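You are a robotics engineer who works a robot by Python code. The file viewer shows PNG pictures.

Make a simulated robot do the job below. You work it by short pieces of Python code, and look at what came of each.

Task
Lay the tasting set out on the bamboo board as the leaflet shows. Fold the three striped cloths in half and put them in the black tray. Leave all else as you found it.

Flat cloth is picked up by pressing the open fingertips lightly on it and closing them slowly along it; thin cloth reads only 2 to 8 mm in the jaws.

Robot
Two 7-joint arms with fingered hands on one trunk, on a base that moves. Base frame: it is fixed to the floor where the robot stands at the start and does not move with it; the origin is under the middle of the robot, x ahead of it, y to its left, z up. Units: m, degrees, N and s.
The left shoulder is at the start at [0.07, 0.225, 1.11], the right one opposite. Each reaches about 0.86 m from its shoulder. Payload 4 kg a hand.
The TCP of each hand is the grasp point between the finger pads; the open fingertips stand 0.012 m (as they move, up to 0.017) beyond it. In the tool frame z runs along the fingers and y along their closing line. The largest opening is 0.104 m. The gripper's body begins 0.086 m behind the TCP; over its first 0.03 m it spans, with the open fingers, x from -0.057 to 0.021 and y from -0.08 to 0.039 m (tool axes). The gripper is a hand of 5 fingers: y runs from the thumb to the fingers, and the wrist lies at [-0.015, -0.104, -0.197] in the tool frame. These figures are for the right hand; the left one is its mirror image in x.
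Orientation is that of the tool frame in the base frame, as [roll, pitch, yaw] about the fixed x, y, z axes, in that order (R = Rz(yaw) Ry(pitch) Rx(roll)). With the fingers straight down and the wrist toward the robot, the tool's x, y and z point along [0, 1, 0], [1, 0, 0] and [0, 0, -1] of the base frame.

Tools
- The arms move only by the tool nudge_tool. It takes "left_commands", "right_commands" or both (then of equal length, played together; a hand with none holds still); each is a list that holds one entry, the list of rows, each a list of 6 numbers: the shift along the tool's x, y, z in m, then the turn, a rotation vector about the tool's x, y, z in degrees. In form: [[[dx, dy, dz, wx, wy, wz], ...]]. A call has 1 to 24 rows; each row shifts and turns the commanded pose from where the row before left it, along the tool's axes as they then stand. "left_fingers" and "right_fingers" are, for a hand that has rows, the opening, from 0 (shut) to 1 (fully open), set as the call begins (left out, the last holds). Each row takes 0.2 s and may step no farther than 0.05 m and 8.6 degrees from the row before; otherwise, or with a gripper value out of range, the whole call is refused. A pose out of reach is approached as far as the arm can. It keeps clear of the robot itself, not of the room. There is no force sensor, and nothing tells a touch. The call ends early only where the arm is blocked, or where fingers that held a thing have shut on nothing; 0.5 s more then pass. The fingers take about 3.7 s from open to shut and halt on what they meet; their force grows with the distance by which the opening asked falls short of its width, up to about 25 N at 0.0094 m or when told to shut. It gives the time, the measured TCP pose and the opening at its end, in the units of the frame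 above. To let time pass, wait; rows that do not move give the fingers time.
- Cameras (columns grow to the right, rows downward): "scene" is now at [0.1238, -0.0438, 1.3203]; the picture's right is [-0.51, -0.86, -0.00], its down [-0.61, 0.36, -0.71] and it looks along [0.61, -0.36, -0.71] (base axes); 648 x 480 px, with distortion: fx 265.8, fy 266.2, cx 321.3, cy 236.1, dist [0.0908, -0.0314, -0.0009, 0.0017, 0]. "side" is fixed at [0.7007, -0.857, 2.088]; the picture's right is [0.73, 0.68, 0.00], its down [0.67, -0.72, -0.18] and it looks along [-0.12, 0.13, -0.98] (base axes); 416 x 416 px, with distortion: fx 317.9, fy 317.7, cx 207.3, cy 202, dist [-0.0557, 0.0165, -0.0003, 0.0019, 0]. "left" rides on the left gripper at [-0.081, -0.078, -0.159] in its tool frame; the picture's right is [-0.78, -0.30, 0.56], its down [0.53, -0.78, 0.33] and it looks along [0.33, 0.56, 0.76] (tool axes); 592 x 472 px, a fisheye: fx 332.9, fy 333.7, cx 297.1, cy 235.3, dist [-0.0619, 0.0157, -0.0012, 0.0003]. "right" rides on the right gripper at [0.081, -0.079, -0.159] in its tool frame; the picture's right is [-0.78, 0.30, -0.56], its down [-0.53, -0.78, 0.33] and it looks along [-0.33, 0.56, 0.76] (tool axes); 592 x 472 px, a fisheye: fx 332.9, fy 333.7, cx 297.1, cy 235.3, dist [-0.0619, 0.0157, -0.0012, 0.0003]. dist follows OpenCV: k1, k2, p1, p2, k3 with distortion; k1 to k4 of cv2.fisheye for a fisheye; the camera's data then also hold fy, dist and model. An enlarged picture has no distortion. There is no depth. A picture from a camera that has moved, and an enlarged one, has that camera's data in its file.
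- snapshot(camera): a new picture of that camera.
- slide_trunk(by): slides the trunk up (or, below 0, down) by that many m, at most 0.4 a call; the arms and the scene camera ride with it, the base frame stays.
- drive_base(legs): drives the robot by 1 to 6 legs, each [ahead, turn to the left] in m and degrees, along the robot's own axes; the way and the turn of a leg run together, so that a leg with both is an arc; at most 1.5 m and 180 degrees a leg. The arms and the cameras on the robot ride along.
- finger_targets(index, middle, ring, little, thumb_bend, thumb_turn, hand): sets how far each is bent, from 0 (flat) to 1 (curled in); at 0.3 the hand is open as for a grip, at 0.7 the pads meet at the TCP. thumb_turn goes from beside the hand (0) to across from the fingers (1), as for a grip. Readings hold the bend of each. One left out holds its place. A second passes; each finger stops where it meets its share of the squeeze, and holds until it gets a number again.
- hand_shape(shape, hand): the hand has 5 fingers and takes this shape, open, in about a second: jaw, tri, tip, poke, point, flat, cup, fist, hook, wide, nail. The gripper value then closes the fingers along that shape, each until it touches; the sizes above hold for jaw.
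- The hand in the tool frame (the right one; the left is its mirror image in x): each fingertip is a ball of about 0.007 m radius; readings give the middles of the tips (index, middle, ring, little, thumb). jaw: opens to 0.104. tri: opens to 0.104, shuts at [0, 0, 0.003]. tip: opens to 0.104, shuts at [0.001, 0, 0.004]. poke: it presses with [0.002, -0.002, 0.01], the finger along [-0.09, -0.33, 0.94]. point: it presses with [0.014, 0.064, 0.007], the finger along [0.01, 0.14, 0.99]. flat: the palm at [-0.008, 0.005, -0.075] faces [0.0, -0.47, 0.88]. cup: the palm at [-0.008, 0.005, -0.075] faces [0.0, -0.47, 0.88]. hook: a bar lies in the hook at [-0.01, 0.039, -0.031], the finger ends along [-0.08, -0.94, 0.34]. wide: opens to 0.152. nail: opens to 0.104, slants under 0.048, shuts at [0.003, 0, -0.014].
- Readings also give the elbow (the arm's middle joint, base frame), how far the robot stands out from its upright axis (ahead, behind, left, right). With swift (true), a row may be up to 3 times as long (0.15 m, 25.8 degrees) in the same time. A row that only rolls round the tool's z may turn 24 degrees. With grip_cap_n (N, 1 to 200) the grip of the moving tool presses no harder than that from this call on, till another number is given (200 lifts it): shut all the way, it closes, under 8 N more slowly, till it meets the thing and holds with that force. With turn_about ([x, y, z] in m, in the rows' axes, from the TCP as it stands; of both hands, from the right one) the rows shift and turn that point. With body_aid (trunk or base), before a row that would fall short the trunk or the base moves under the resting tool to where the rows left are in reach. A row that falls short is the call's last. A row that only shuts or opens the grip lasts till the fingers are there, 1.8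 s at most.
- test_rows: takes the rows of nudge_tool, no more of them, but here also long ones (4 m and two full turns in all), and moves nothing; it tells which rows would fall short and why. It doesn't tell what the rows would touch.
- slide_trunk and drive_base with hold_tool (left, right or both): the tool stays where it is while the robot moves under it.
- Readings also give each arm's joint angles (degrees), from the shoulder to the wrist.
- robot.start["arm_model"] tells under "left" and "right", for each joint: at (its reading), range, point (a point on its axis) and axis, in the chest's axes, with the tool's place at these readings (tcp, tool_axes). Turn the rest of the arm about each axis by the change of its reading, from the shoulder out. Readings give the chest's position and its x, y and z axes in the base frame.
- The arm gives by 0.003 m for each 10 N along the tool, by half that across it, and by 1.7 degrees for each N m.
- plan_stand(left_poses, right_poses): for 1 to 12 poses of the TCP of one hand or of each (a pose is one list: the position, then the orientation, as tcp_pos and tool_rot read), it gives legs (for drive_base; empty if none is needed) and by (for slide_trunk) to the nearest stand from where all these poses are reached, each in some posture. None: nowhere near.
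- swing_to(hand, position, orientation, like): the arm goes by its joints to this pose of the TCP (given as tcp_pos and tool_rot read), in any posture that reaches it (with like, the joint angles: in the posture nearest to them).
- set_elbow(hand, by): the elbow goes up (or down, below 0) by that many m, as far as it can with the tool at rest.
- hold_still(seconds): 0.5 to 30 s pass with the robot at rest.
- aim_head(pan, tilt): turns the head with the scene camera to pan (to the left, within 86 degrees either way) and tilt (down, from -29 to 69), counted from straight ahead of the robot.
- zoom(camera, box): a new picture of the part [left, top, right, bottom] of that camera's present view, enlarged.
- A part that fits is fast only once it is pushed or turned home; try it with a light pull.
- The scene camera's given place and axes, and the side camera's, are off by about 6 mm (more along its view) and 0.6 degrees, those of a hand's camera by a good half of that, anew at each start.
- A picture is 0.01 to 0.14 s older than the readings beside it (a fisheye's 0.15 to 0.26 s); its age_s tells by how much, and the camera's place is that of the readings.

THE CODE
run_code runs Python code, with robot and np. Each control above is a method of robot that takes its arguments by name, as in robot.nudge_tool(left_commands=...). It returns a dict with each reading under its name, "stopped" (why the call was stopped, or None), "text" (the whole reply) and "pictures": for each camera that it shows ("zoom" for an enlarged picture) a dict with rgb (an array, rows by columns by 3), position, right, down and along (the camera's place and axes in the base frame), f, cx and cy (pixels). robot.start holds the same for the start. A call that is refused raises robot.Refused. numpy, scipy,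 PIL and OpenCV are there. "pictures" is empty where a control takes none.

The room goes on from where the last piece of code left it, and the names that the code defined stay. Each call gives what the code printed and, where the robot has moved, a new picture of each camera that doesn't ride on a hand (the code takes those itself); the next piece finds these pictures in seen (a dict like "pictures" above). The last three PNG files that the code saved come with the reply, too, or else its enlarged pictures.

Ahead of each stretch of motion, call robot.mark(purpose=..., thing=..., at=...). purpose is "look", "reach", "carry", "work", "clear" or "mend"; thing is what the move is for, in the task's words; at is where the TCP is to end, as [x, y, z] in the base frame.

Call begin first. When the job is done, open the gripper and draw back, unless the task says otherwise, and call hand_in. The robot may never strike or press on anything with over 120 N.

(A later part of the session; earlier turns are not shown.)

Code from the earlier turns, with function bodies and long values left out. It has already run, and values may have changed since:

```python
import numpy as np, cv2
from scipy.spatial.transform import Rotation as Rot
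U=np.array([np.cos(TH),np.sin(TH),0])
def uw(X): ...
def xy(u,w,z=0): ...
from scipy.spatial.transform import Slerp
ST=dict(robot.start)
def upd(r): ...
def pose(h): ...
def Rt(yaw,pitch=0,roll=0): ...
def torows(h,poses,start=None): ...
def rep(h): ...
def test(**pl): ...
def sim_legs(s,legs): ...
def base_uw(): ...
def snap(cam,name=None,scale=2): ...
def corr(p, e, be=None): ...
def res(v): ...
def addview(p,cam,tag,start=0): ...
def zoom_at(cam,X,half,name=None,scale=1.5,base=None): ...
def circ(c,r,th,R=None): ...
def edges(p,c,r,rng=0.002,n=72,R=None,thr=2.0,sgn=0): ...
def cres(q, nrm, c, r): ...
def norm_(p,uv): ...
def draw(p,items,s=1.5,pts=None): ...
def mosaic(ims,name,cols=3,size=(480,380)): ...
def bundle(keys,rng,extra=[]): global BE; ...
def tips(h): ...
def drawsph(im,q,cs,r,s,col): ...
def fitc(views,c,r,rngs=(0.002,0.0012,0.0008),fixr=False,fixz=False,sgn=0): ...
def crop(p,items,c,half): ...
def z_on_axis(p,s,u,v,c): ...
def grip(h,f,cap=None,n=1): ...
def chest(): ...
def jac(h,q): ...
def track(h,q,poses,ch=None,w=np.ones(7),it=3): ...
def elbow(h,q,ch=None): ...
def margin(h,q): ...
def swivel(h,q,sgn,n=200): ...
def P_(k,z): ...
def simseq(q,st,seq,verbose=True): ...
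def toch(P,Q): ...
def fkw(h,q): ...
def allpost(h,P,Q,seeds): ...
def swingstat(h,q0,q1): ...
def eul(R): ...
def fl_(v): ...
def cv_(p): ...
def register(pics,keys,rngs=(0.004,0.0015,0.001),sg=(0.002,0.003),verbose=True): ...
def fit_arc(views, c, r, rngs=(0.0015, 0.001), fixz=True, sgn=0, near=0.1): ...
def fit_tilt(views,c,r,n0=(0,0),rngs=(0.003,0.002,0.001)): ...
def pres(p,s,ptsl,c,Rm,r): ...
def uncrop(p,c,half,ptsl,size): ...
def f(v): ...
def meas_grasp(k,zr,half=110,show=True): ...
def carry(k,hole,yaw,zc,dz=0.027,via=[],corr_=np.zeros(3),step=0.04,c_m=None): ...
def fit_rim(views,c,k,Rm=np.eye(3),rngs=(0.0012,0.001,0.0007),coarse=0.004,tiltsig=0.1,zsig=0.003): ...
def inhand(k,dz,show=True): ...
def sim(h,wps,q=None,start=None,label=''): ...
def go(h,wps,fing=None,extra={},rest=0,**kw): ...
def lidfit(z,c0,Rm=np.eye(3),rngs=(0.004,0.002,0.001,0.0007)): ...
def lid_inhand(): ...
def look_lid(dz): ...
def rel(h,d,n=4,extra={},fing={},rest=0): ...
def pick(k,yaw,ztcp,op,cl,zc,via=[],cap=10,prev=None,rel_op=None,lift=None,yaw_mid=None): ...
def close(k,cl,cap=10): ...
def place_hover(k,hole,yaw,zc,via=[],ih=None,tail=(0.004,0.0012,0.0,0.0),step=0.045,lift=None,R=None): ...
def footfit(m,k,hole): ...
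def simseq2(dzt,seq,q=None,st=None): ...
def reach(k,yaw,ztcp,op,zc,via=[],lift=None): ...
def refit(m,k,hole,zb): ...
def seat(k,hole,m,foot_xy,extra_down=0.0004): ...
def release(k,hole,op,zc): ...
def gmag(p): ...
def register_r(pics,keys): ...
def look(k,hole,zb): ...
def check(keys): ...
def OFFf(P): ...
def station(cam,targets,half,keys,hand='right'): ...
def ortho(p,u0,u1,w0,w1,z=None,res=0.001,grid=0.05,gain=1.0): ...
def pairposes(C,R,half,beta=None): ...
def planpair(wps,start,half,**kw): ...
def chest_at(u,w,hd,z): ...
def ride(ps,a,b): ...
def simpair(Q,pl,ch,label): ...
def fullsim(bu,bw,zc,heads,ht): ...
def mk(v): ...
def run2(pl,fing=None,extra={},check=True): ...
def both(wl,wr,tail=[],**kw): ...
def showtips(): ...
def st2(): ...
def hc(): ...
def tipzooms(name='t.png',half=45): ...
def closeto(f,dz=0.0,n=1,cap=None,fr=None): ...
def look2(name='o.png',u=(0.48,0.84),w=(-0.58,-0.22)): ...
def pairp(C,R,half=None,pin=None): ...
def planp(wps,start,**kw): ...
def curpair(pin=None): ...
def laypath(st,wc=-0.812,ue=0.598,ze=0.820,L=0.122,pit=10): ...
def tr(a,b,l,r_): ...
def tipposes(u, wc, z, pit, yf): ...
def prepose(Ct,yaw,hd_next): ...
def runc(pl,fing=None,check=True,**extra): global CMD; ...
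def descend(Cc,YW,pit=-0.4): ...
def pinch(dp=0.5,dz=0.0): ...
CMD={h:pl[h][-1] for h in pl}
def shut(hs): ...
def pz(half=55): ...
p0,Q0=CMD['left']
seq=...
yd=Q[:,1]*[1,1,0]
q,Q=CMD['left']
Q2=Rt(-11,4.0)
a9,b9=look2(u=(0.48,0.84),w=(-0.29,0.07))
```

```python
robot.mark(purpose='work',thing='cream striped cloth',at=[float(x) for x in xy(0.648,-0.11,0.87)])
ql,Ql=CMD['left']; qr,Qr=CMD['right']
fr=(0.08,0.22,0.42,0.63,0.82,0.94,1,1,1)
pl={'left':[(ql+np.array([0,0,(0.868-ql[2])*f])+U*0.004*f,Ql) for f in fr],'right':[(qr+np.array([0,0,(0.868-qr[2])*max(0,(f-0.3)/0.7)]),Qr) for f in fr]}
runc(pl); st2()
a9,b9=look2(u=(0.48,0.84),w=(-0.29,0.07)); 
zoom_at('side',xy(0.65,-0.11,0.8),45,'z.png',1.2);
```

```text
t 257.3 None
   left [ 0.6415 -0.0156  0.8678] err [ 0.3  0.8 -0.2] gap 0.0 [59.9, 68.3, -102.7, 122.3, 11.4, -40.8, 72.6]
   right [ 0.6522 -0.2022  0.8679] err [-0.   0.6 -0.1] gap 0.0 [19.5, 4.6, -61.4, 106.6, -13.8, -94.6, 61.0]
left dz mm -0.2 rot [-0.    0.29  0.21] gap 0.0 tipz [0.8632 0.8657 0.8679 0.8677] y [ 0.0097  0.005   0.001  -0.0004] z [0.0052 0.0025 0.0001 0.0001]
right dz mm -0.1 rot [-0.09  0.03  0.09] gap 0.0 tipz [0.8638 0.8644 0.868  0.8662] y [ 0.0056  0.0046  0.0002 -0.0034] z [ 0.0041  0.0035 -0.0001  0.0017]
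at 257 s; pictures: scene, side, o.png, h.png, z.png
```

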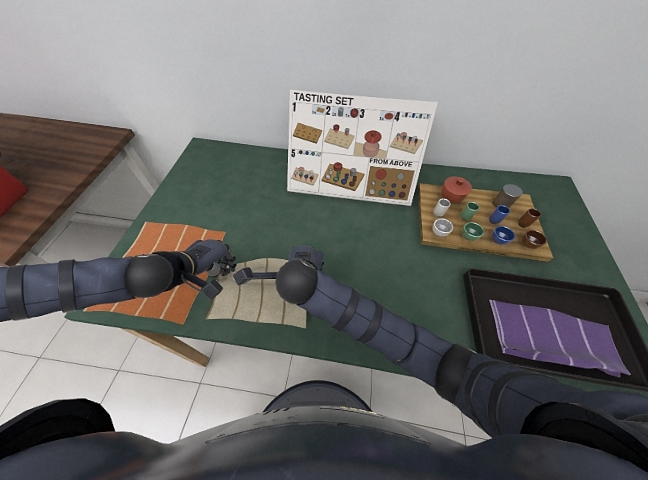

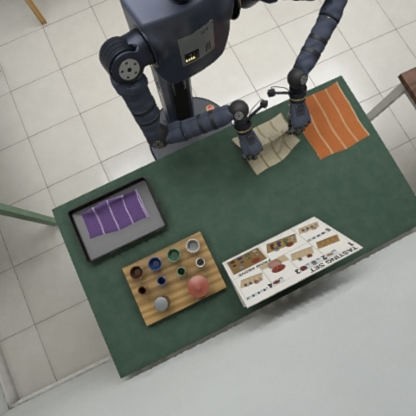

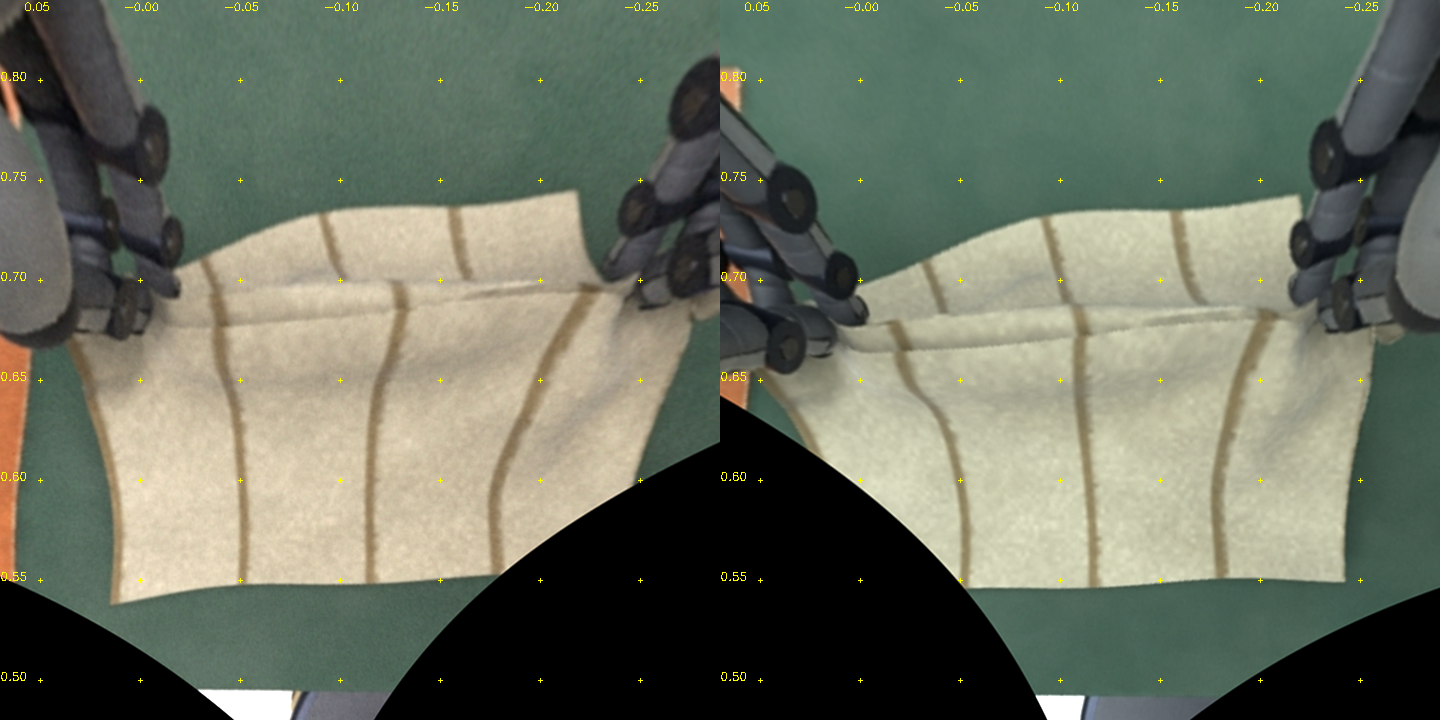

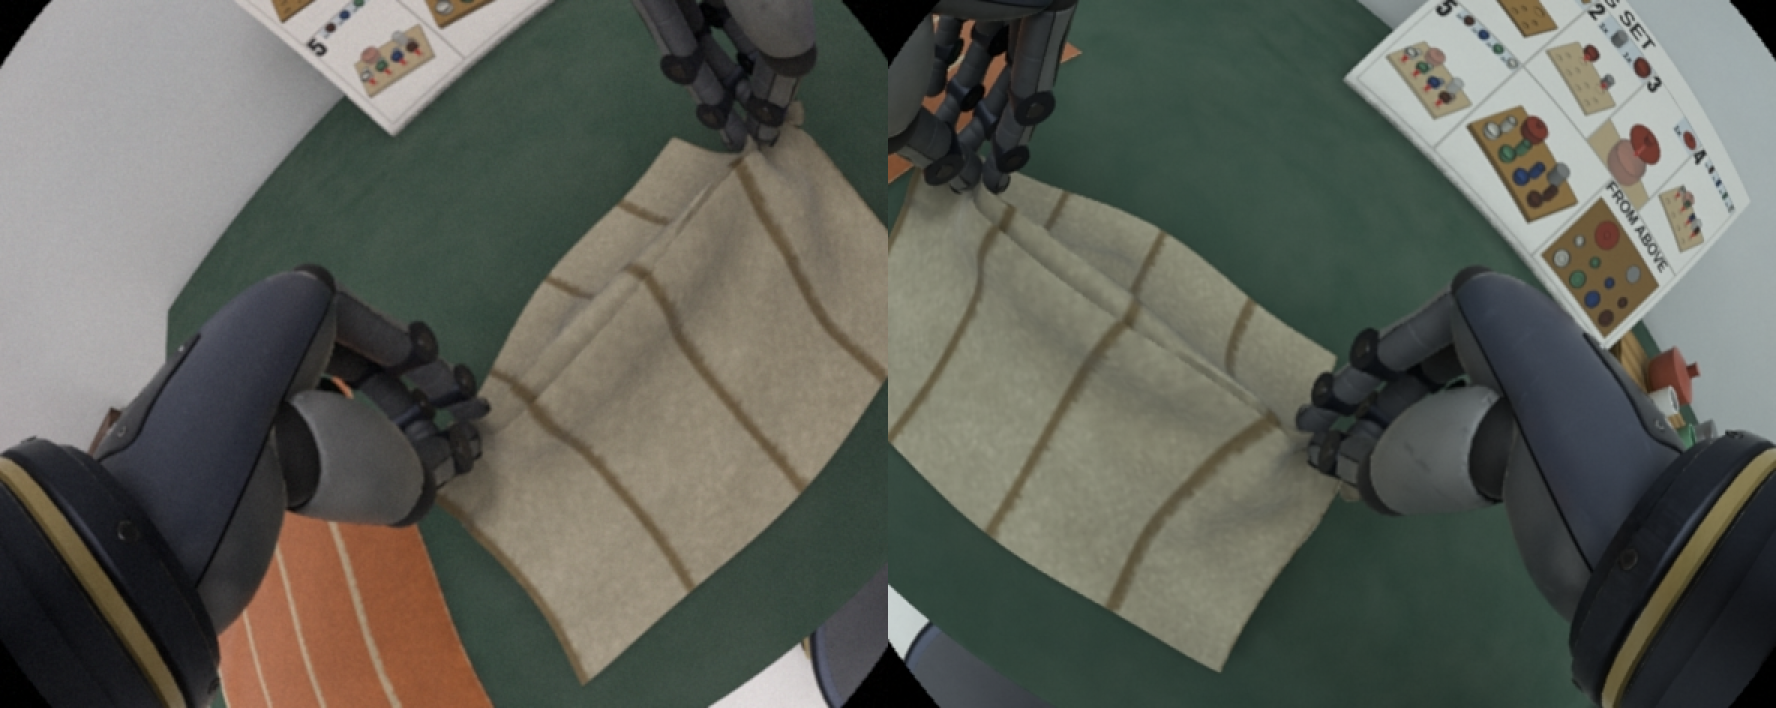

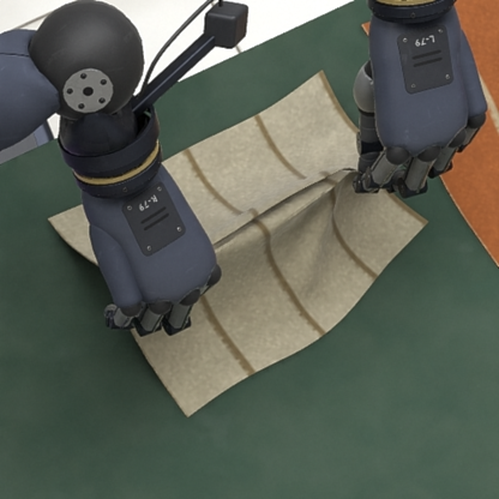

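```python
PIN={h:np.array([0,(np.mean(np.array(ST[h+'_fingertips'])[:2,1])+ST[h+'_fingertips'][4][1])/2,0]) for h in ('left','right')}; print(PIN)
HALF=0.0935
st=curpair(); print(uw(st[0]))
Ctop=xy(0.665,-0.112,0.997); tg=pairp(Ctop,Rt(-1,7))
fr=(0.08,0.22,0.4,0.58,0.74,0.87,0.96,1,1,1)
pl={}
for h in tg:
    q0,Q0=CMD[h]; q1,Q1=tg[h]; sl=Slerp([0,1],Rot.from_matrix([Q0,Q1]))
    pl[h]=[(q0+(q1-q0)*f,sl(f).as_matrix()) for f in fr]
Q={h:np.array(ST[h+'_joint angles']) for h in pl}; simpair(Q,pl,chest(),'lift')
robot.mark(purpose='work',thing='cream striped cloth',at=[float(x) for x in Ctop])
runc(pl); st2()
a10,b10=hc(); mosaic([a10['rgb'],b10['rgb']],'h.png',2,(888,708))
sz=zoom_at('scene',xy(0.665,-0.11,0.91),90,'z.png',2); dz_=zoom_at('side',xy(0.665,-0.11,0.91),45,'z2.png',2)
```

```text
{'left': array([0.    , 0.0035, 0.    ]), 'right': array([0.    , 0.0009, 0.    ])}
[ 0.649  -0.1092  0.868 ]
lift l err 0.0000 [ 77.  74. -98. 133.  34. -50.  60.] el [0.34 0.25 1.25] margin j4 11
lift r err 0.0000 [  29.    1.  -60.  120.  -14. -111.   52.] el [ 0.51 -0.48  1.  ] margin j6 4
t 259.8 None
   left [ 0.6634 -0.0178  0.9972] err [0.1 0.1 0.6] gap 0.0 [75.4, 74.4, -96.2, 133.3, 35.3, -49.7, 58.5]
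   right [ 0.6618 -0.2051  0.997 ] err [-0.7  0.5  0.1] gap 0.0 [28.8, 0.6, -59.8, 119.7, -14.0, -110.9, 52.6]
left dz mm 0.6 rot [ 0.29 -0.14  0.25] gap 0.0 tipz [0.9936 0.9955 0.9977 0.997 ] y [ 0.01    0.005   0.001  -0.0004] z [0.0046 0.0025 0.0001 0.0001]
right dz mm 0.1 rot [-0.21  0.15 -0.26] gap 0.0 tipz [0.9934 0.9943 0.9977 0.9949] y [ 0.0056  0.0046  0.0002 -0.0034] z [ 0.0041  0.0035 -0.0001  0.0017]
at 260 s; pictures: scene, side, h.png, z.png, z2.png
```

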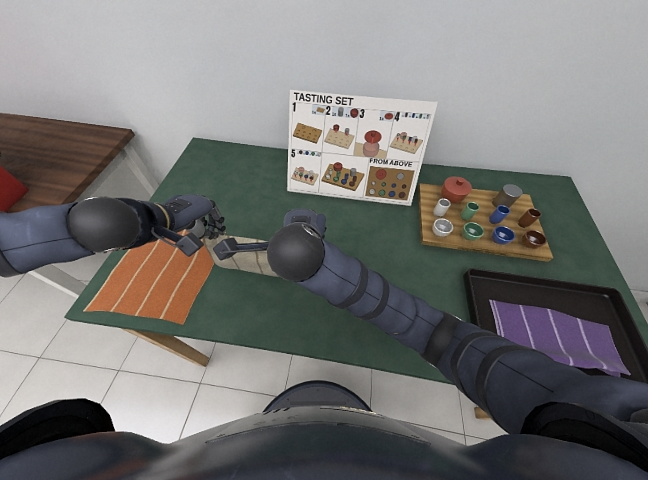

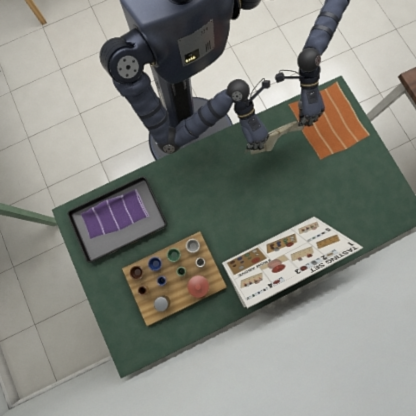

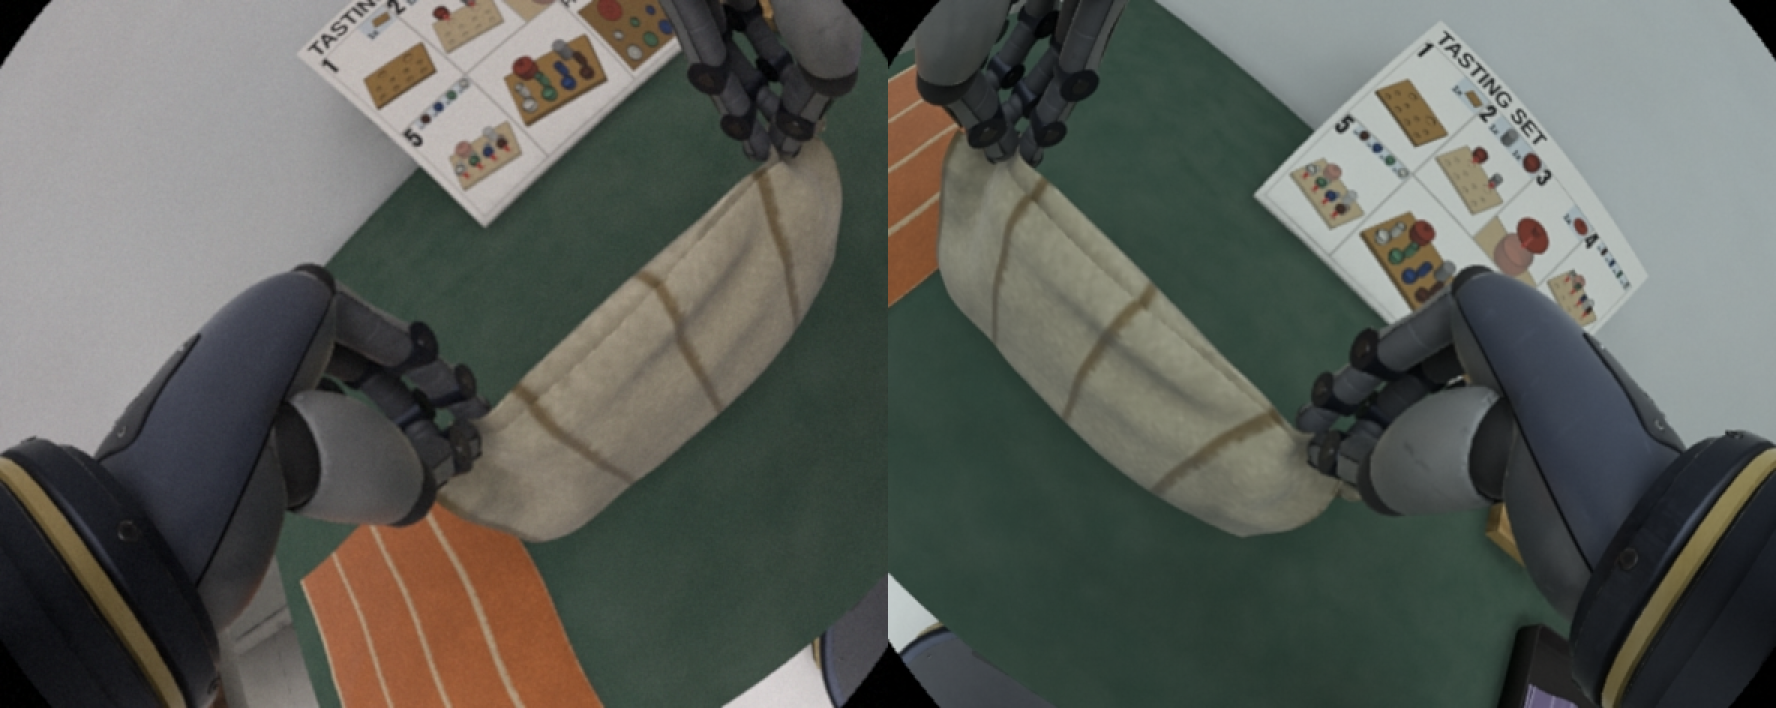

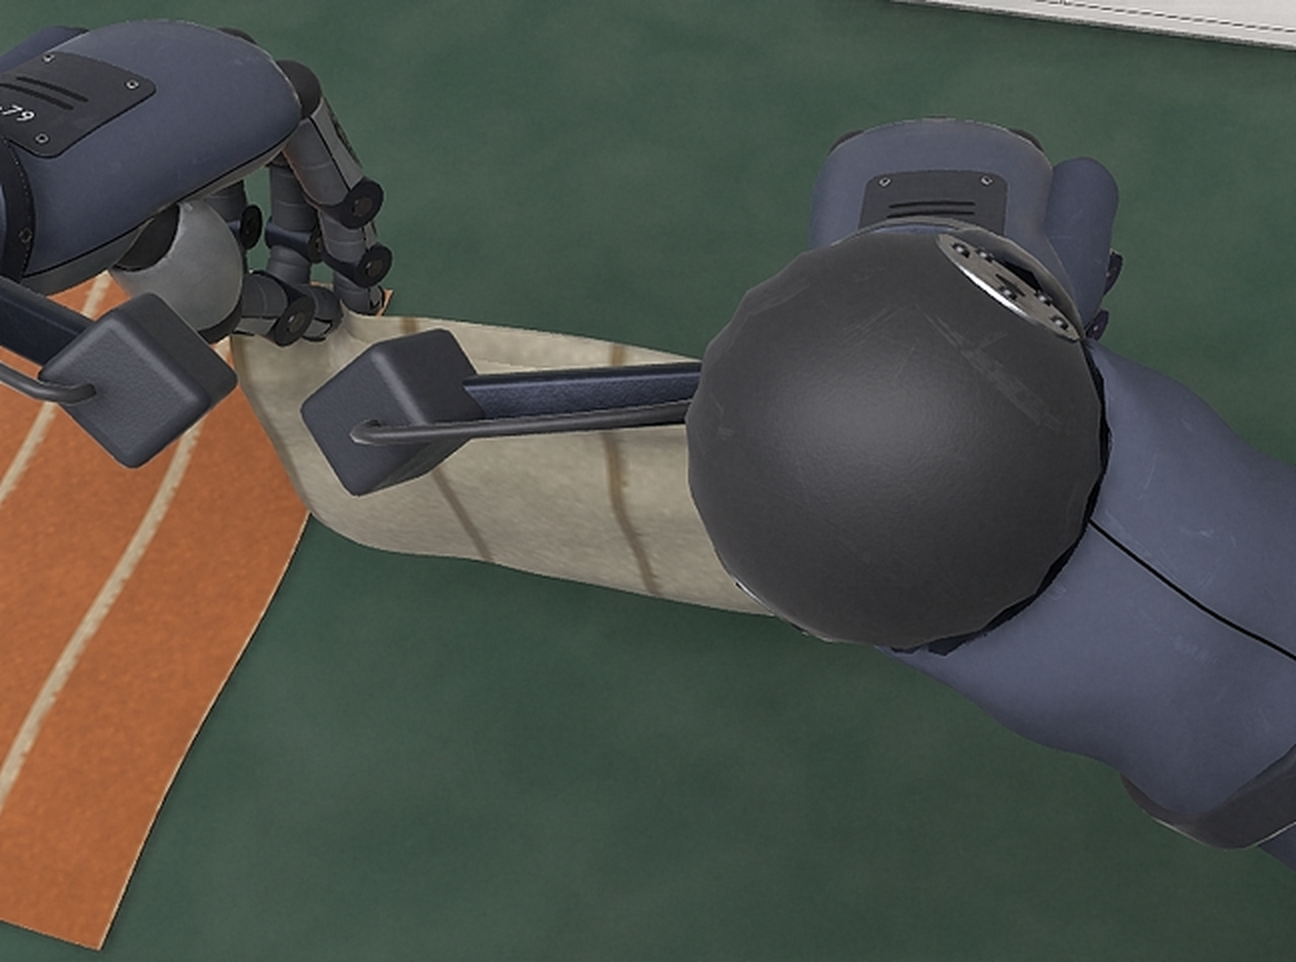

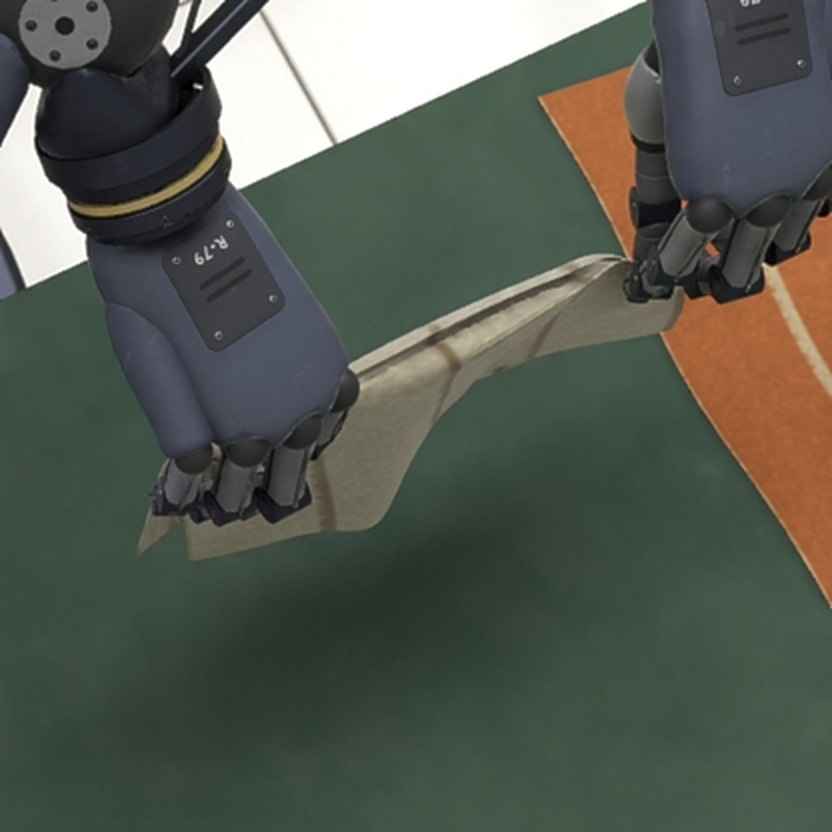

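```python
for n,l,r_ in (('hemL',(632,481),(107,342)),('hemM',(718,410),(178,419)),('hemR',(797,325),(265,490)),('cornR',(833,262),(353,535))):
    print(n,*tr(a10,b10,l,r_))
robot.mark(purpose='carry',thing='cream striped cloth',at=[float(x) for x in xy(0.64,-0.815,0.825)])
r=upd(robot.drive_base(legs=[[0.0,float(-38-base_uw()[2])]])); print(r['stopped'],base_uw(),ST['clock']); rep('left'); rep('right')
CMD={h:pose(h) for h in CMD}
a11,b11=hc(); mosaic([a11['rgb'],b11['rgb']],'h.png',2,(888,708))
st=curpair(); print(uw(st[0]))
sz=zoom_at('scene',st[0]-[0,0,0.08],90,'z.png',2); dz_=zoom_at('side',st[0]-[0,0,0.08],45,'z2.png',2)
```

```text
hemL [ 0.651  -0.0508  0.8661] 0.0005
hemM [ 0.6467 -0.1157  0.8678] 0.0004
hemR [ 0.6376 -0.1773  0.8955] 0.0
cornR [ 0.661  -0.2465  0.8553] 0.0014
None [  0.2491  -0.3145 -38.3931] 262.9
left tcp [ 0.746  -0.4126  0.9962] yaw -58.0 z [ 0.0833 -0.0937 -0.9921] gap 0.0 elbow [0.7178 0.0025 1.25  ] q [74.9, 74.5, -96.2, 133.5, 34.0, -49.6, 59.2] t 262.9 stopped None
right tcp [ 0.6081 -0.54    0.9965] yaw -37.9 z [ 0.0845 -0.0926 -0.9921] gap 0.0 elbow [ 0.3028 -0.6239  0.995 ] q [28.7, 0.6, -59.8, 119.6, -14.3, -111.2, 52.8] t 262.9 stopped None
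[ 0.6783 -0.478   0.9966]
at 264 s; pictures: scene, side, h.png, z.png, z2.png
```

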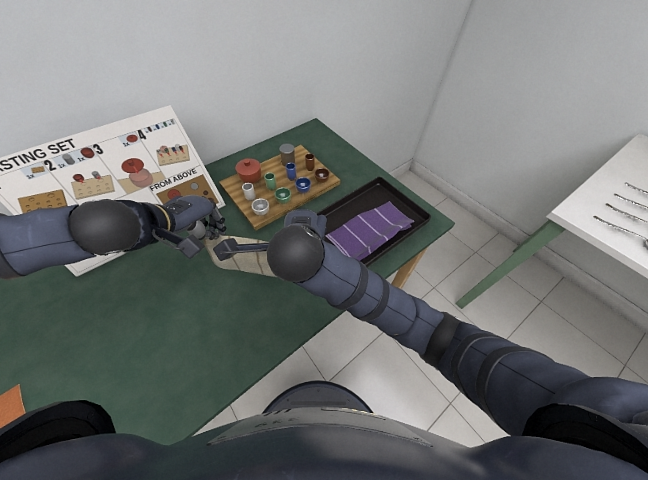

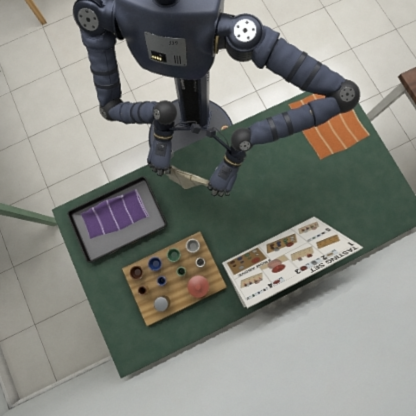

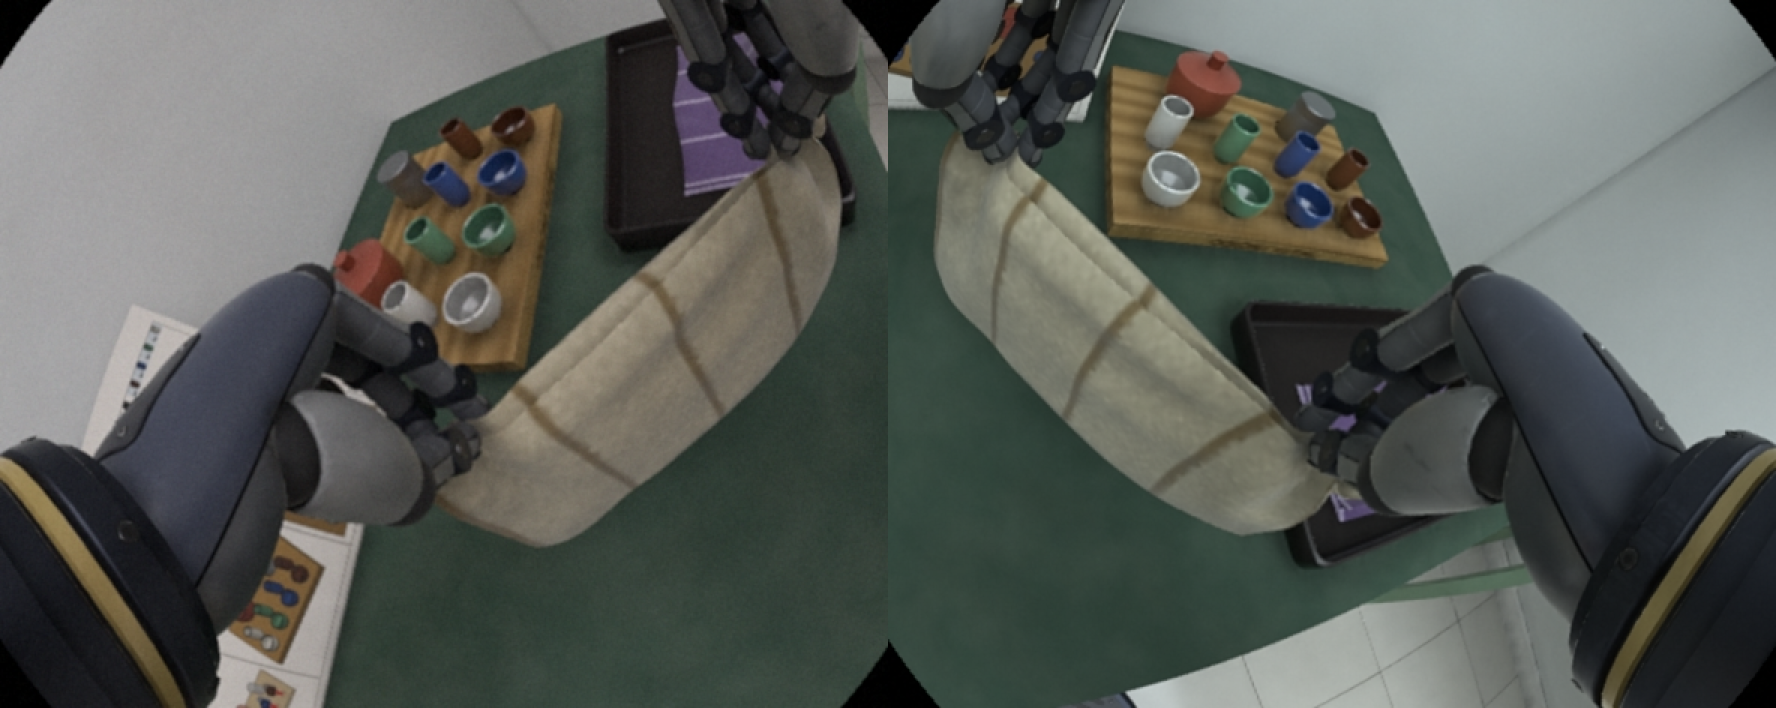

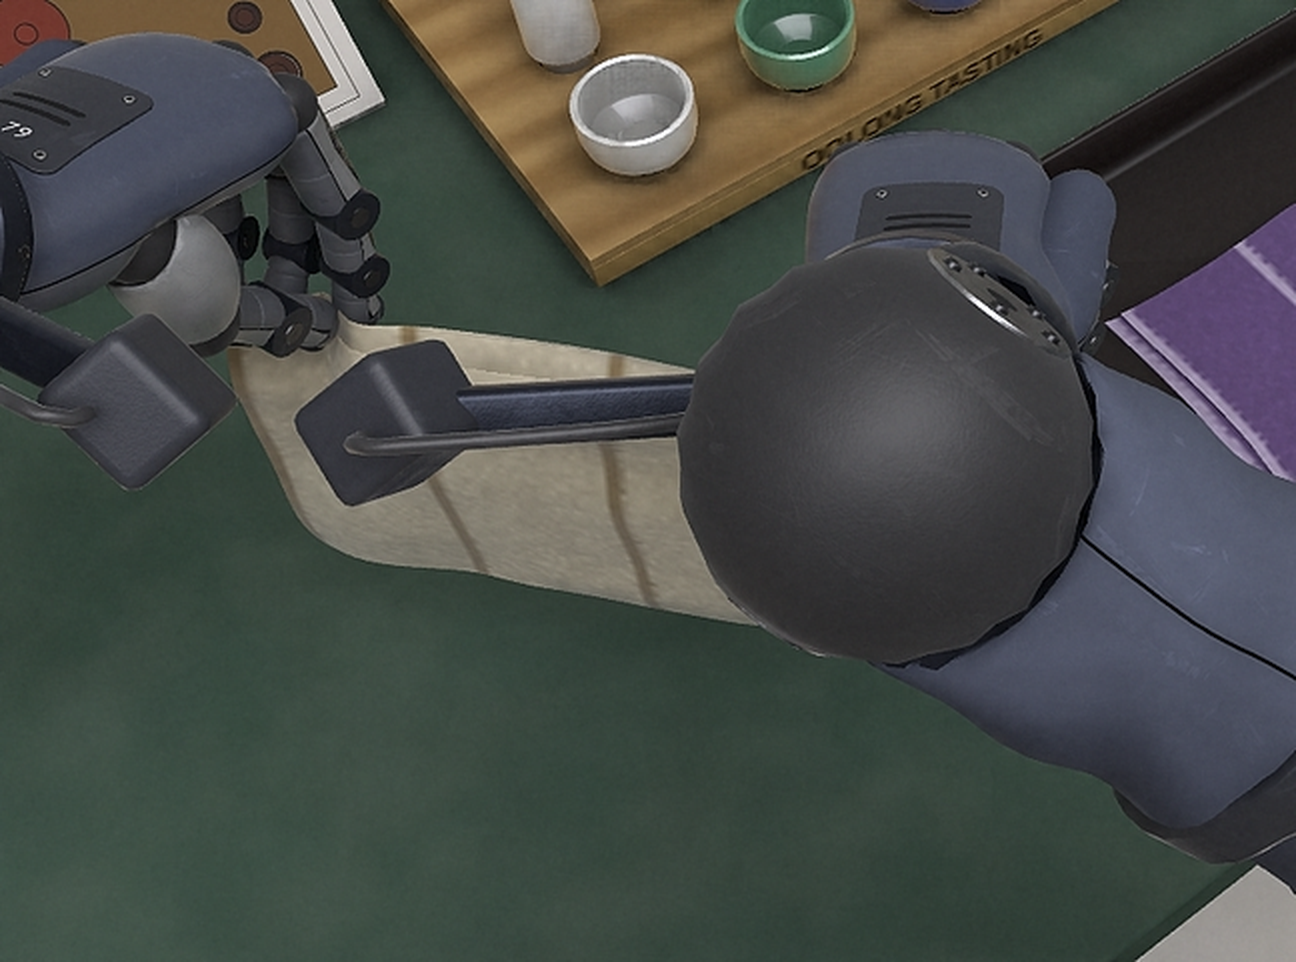

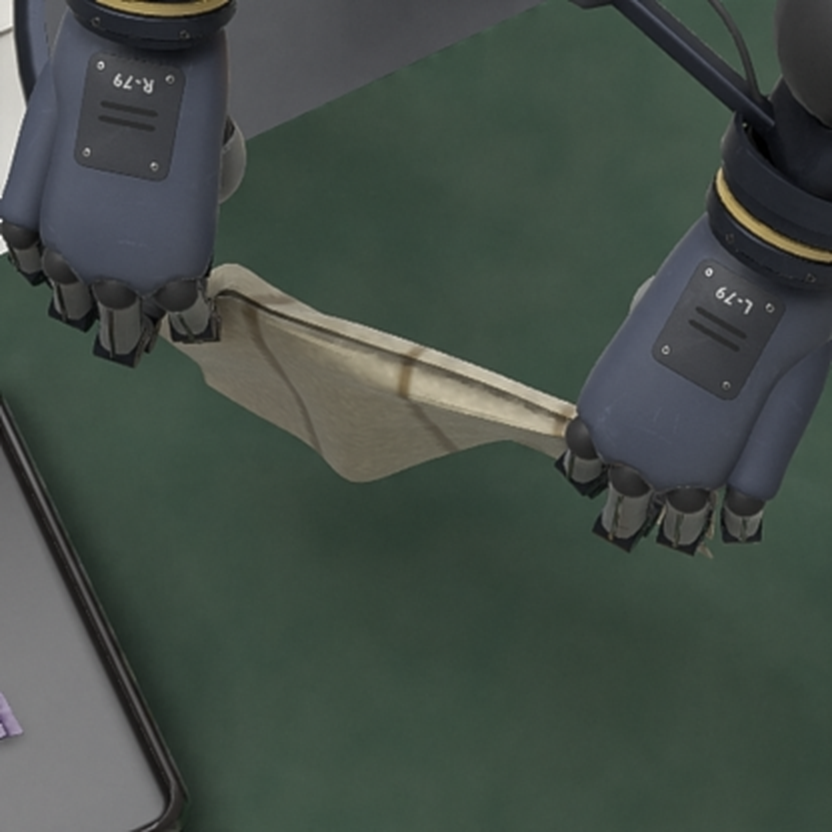

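```python
wc=-0.815
wps=[(xy(0.74,-0.76,0.99),Rt(-7,8)),(xy(0.764,wc,0.972),Rt(-1,8)),(xy(0.762,wc,0.946),Rt(-1,8)),(xy(0.748,wc,0.924),Rt(-1,8)),(xy(0.742,wc,0.900),Rt(-1,8))]
pl=planp(wps[:2],st,step=0.032,rad=0.03,slow_end=0.35); n1=len(pl['left'])
pl2=planp(wps[2:],wps[1],step=0.013,rad=0.008,slow_start=0.8,slow_end=0.4)
for h in pl: pl[h]+=pl2[h]
print(n1,len(pl['left']))
Q={h:np.array(ST[h+'_joint angles']) for h in pl}; simpair(Q,pl,chest(),'over')
if len(pl['left'])<=24:
    print(robot.test_rows(**{h+'_commands':[torows(h,p)] for h,p in pl.items()})['text'][:200])
```

```text
14 22
over l err 0.0000 [ 67.  -1. -92.  61.  26. -84.  99.] el [ 0.66 -0.39  1.15] margin j4 11
over r err 0.0003 [ 65.   8. -31.  17.  72. -51. -65.] el [ 0.38 -0.75  1.16] margin j6 6
every row is in reach
left fingertips at the last pose, as now bent (base frame): [[0.435, -0.953, 0.896], [0.442, -0.933, 0.898], [0.447, -0.916, 0.9], [0.456, -0.903, 0.913], [0.43, -0.941, 0.899]]
at 264 s; pictures: scene, side
```

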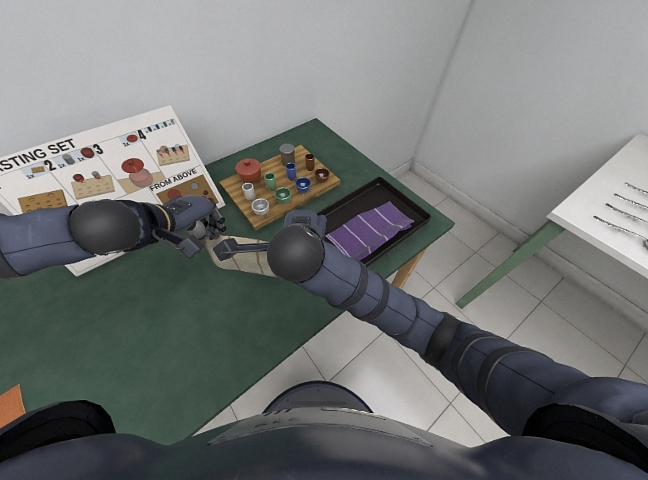

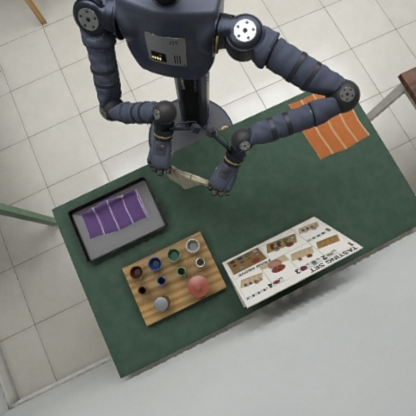

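```python
runc(pl,check=False)
r=upd(robot.hold_still(seconds=0.5))
a12,b12=hc(); mosaic([a12['rgb'],b12['rgb']],'h.png',2,(888,708))
sz=zoom_at('scene',xy(0.72,-0.815,0.84),55,'z.png',2); dz_=zoom_at('side',xy(0.72,-0.815,0.84),50,'z2.png',2)
```

```text
t 268.4 None
   left [ 0.7396 -0.7217  0.8992] err [-0.7 -0.9 -0.3] gap 0.0 [67.4, -1.4, -92.4, 60.9, 25.6, -84.1, 99.2]
   right [ 0.7404 -0.9087  0.8995] err [ 0.9 -0.  -0.4] gap 0.0 [64.4, 8.0, -30.5, 17.6, 70.8, -51.4, -64.3]
at 269 s; pictures: scene, side, h.png, z.png, z2.png
```

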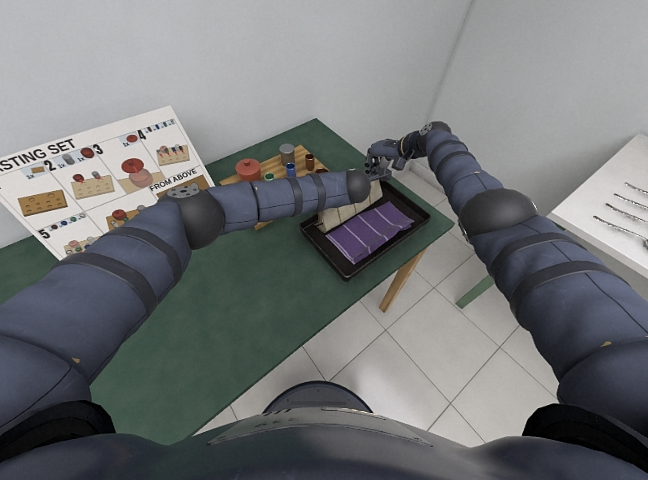

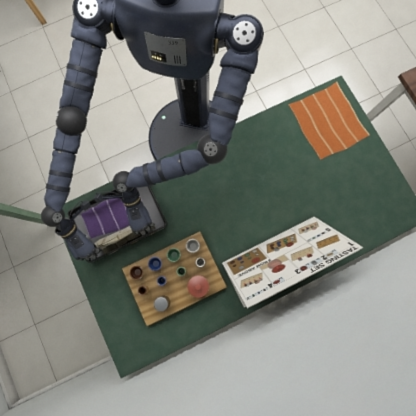

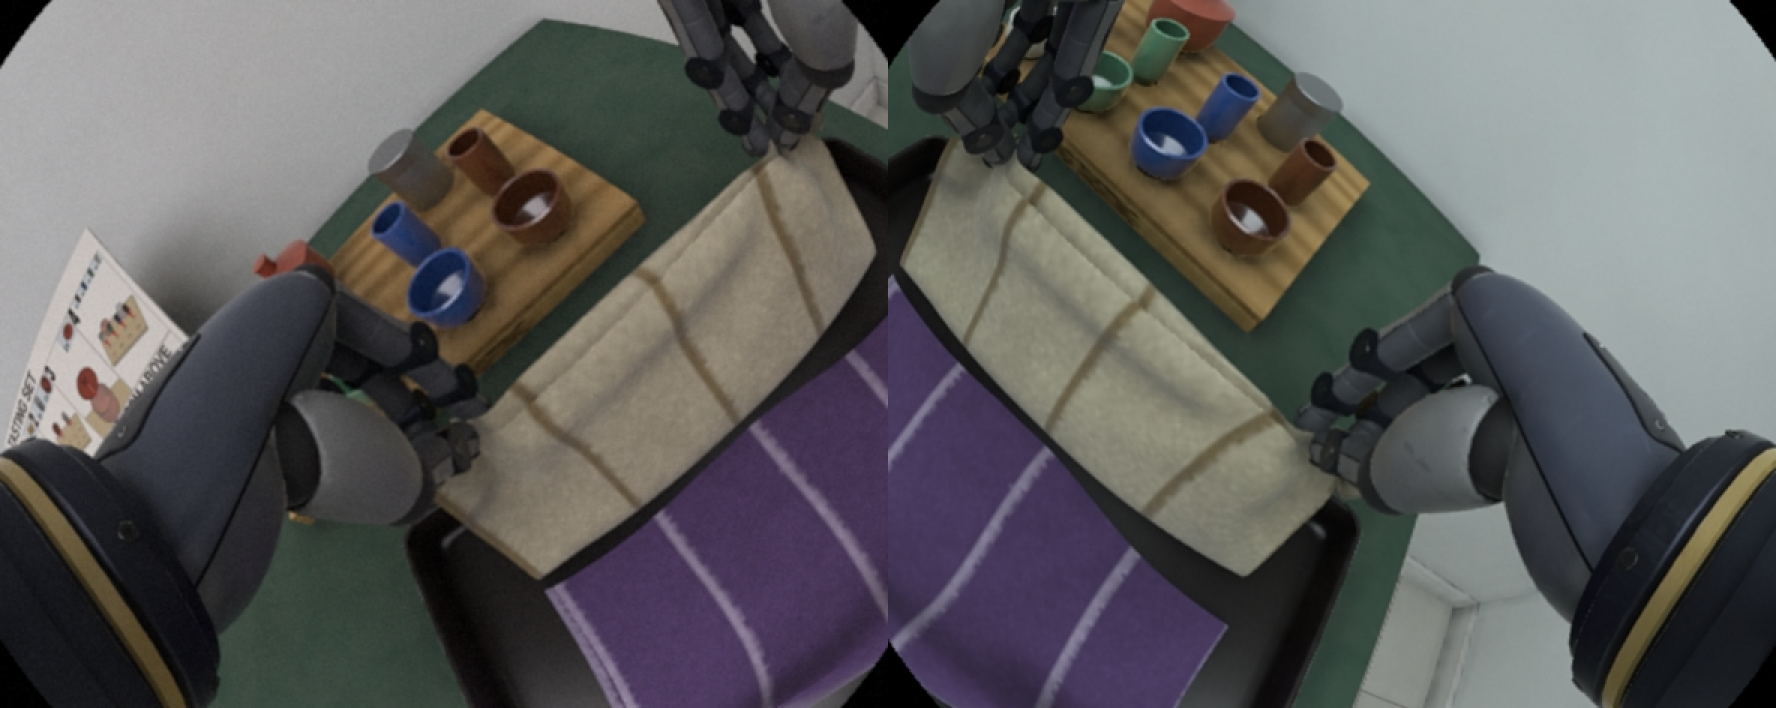

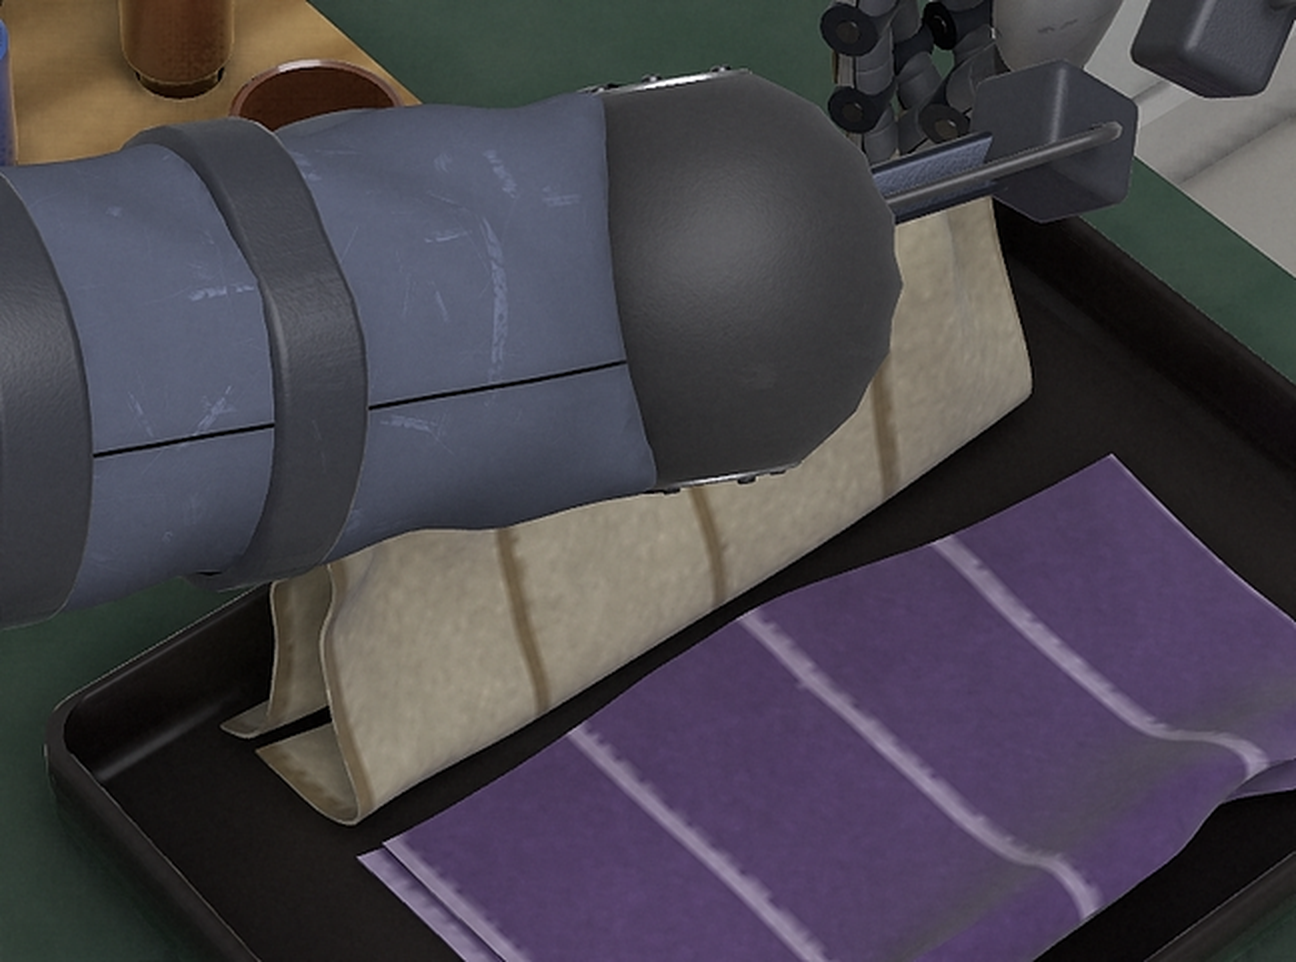

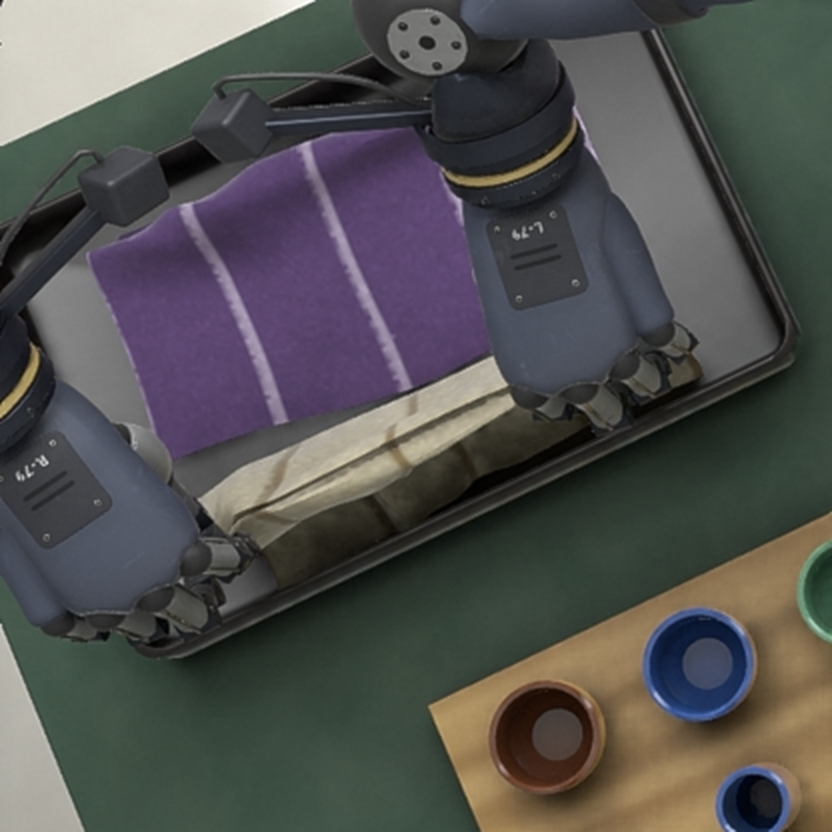

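```python
w2=[(xy(0.662,wc,0.838),Rt(-3,10)),(xy(0.634,wc,0.826),Rt(-3.5,10))]
pl=planp(w2,wps[-1],step=0.022,rad=0.02)
for h in pl: pl[h]+=[pl[h][-1]]*2
runc(pl); st2()
a13,b13=look2(u=(0.5,0.82),w=(-1.0,-0.63))
sz=zoom_at('scene',xy(0.68,-0.815,0.82),55,'z.png',2)
```

```text
t 271.3 None
   left [ 0.6361 -0.7222  0.8271] err [-0.3 -1.3  1.7] gap 0.0 [54.1, -9.6, -92.9, 58.9, 10.8, -87.5, 105.3]
   right [ 0.6275 -0.9081  0.8259] err [0.1 0.3 0. ] gap 0.0 [39.0, 25.8, -31.3, 53.7, 73.7, -48.0, -54.5]
left dz mm 1.7 rot [-0.45 -0.13  0.02] gap 0.0 tipz [0.8241 0.8258 0.8279 0.8269] y [ 0.01    0.005   0.001  -0.0004] z [0.0046 0.0025 0.0001 0.0001]
right dz mm 0.0 rot [ 0.05 -0.16 -0.08] gap 0.0 tipz [0.8225 0.8236 0.8269 0.8229] y [ 0.0056  0.0046  0.0002 -0.0017] z [ 0.0041  0.0035 -0.0001  0.0028]
at 271 s; pictures: scene, side, o.png, h.png, z.png
```

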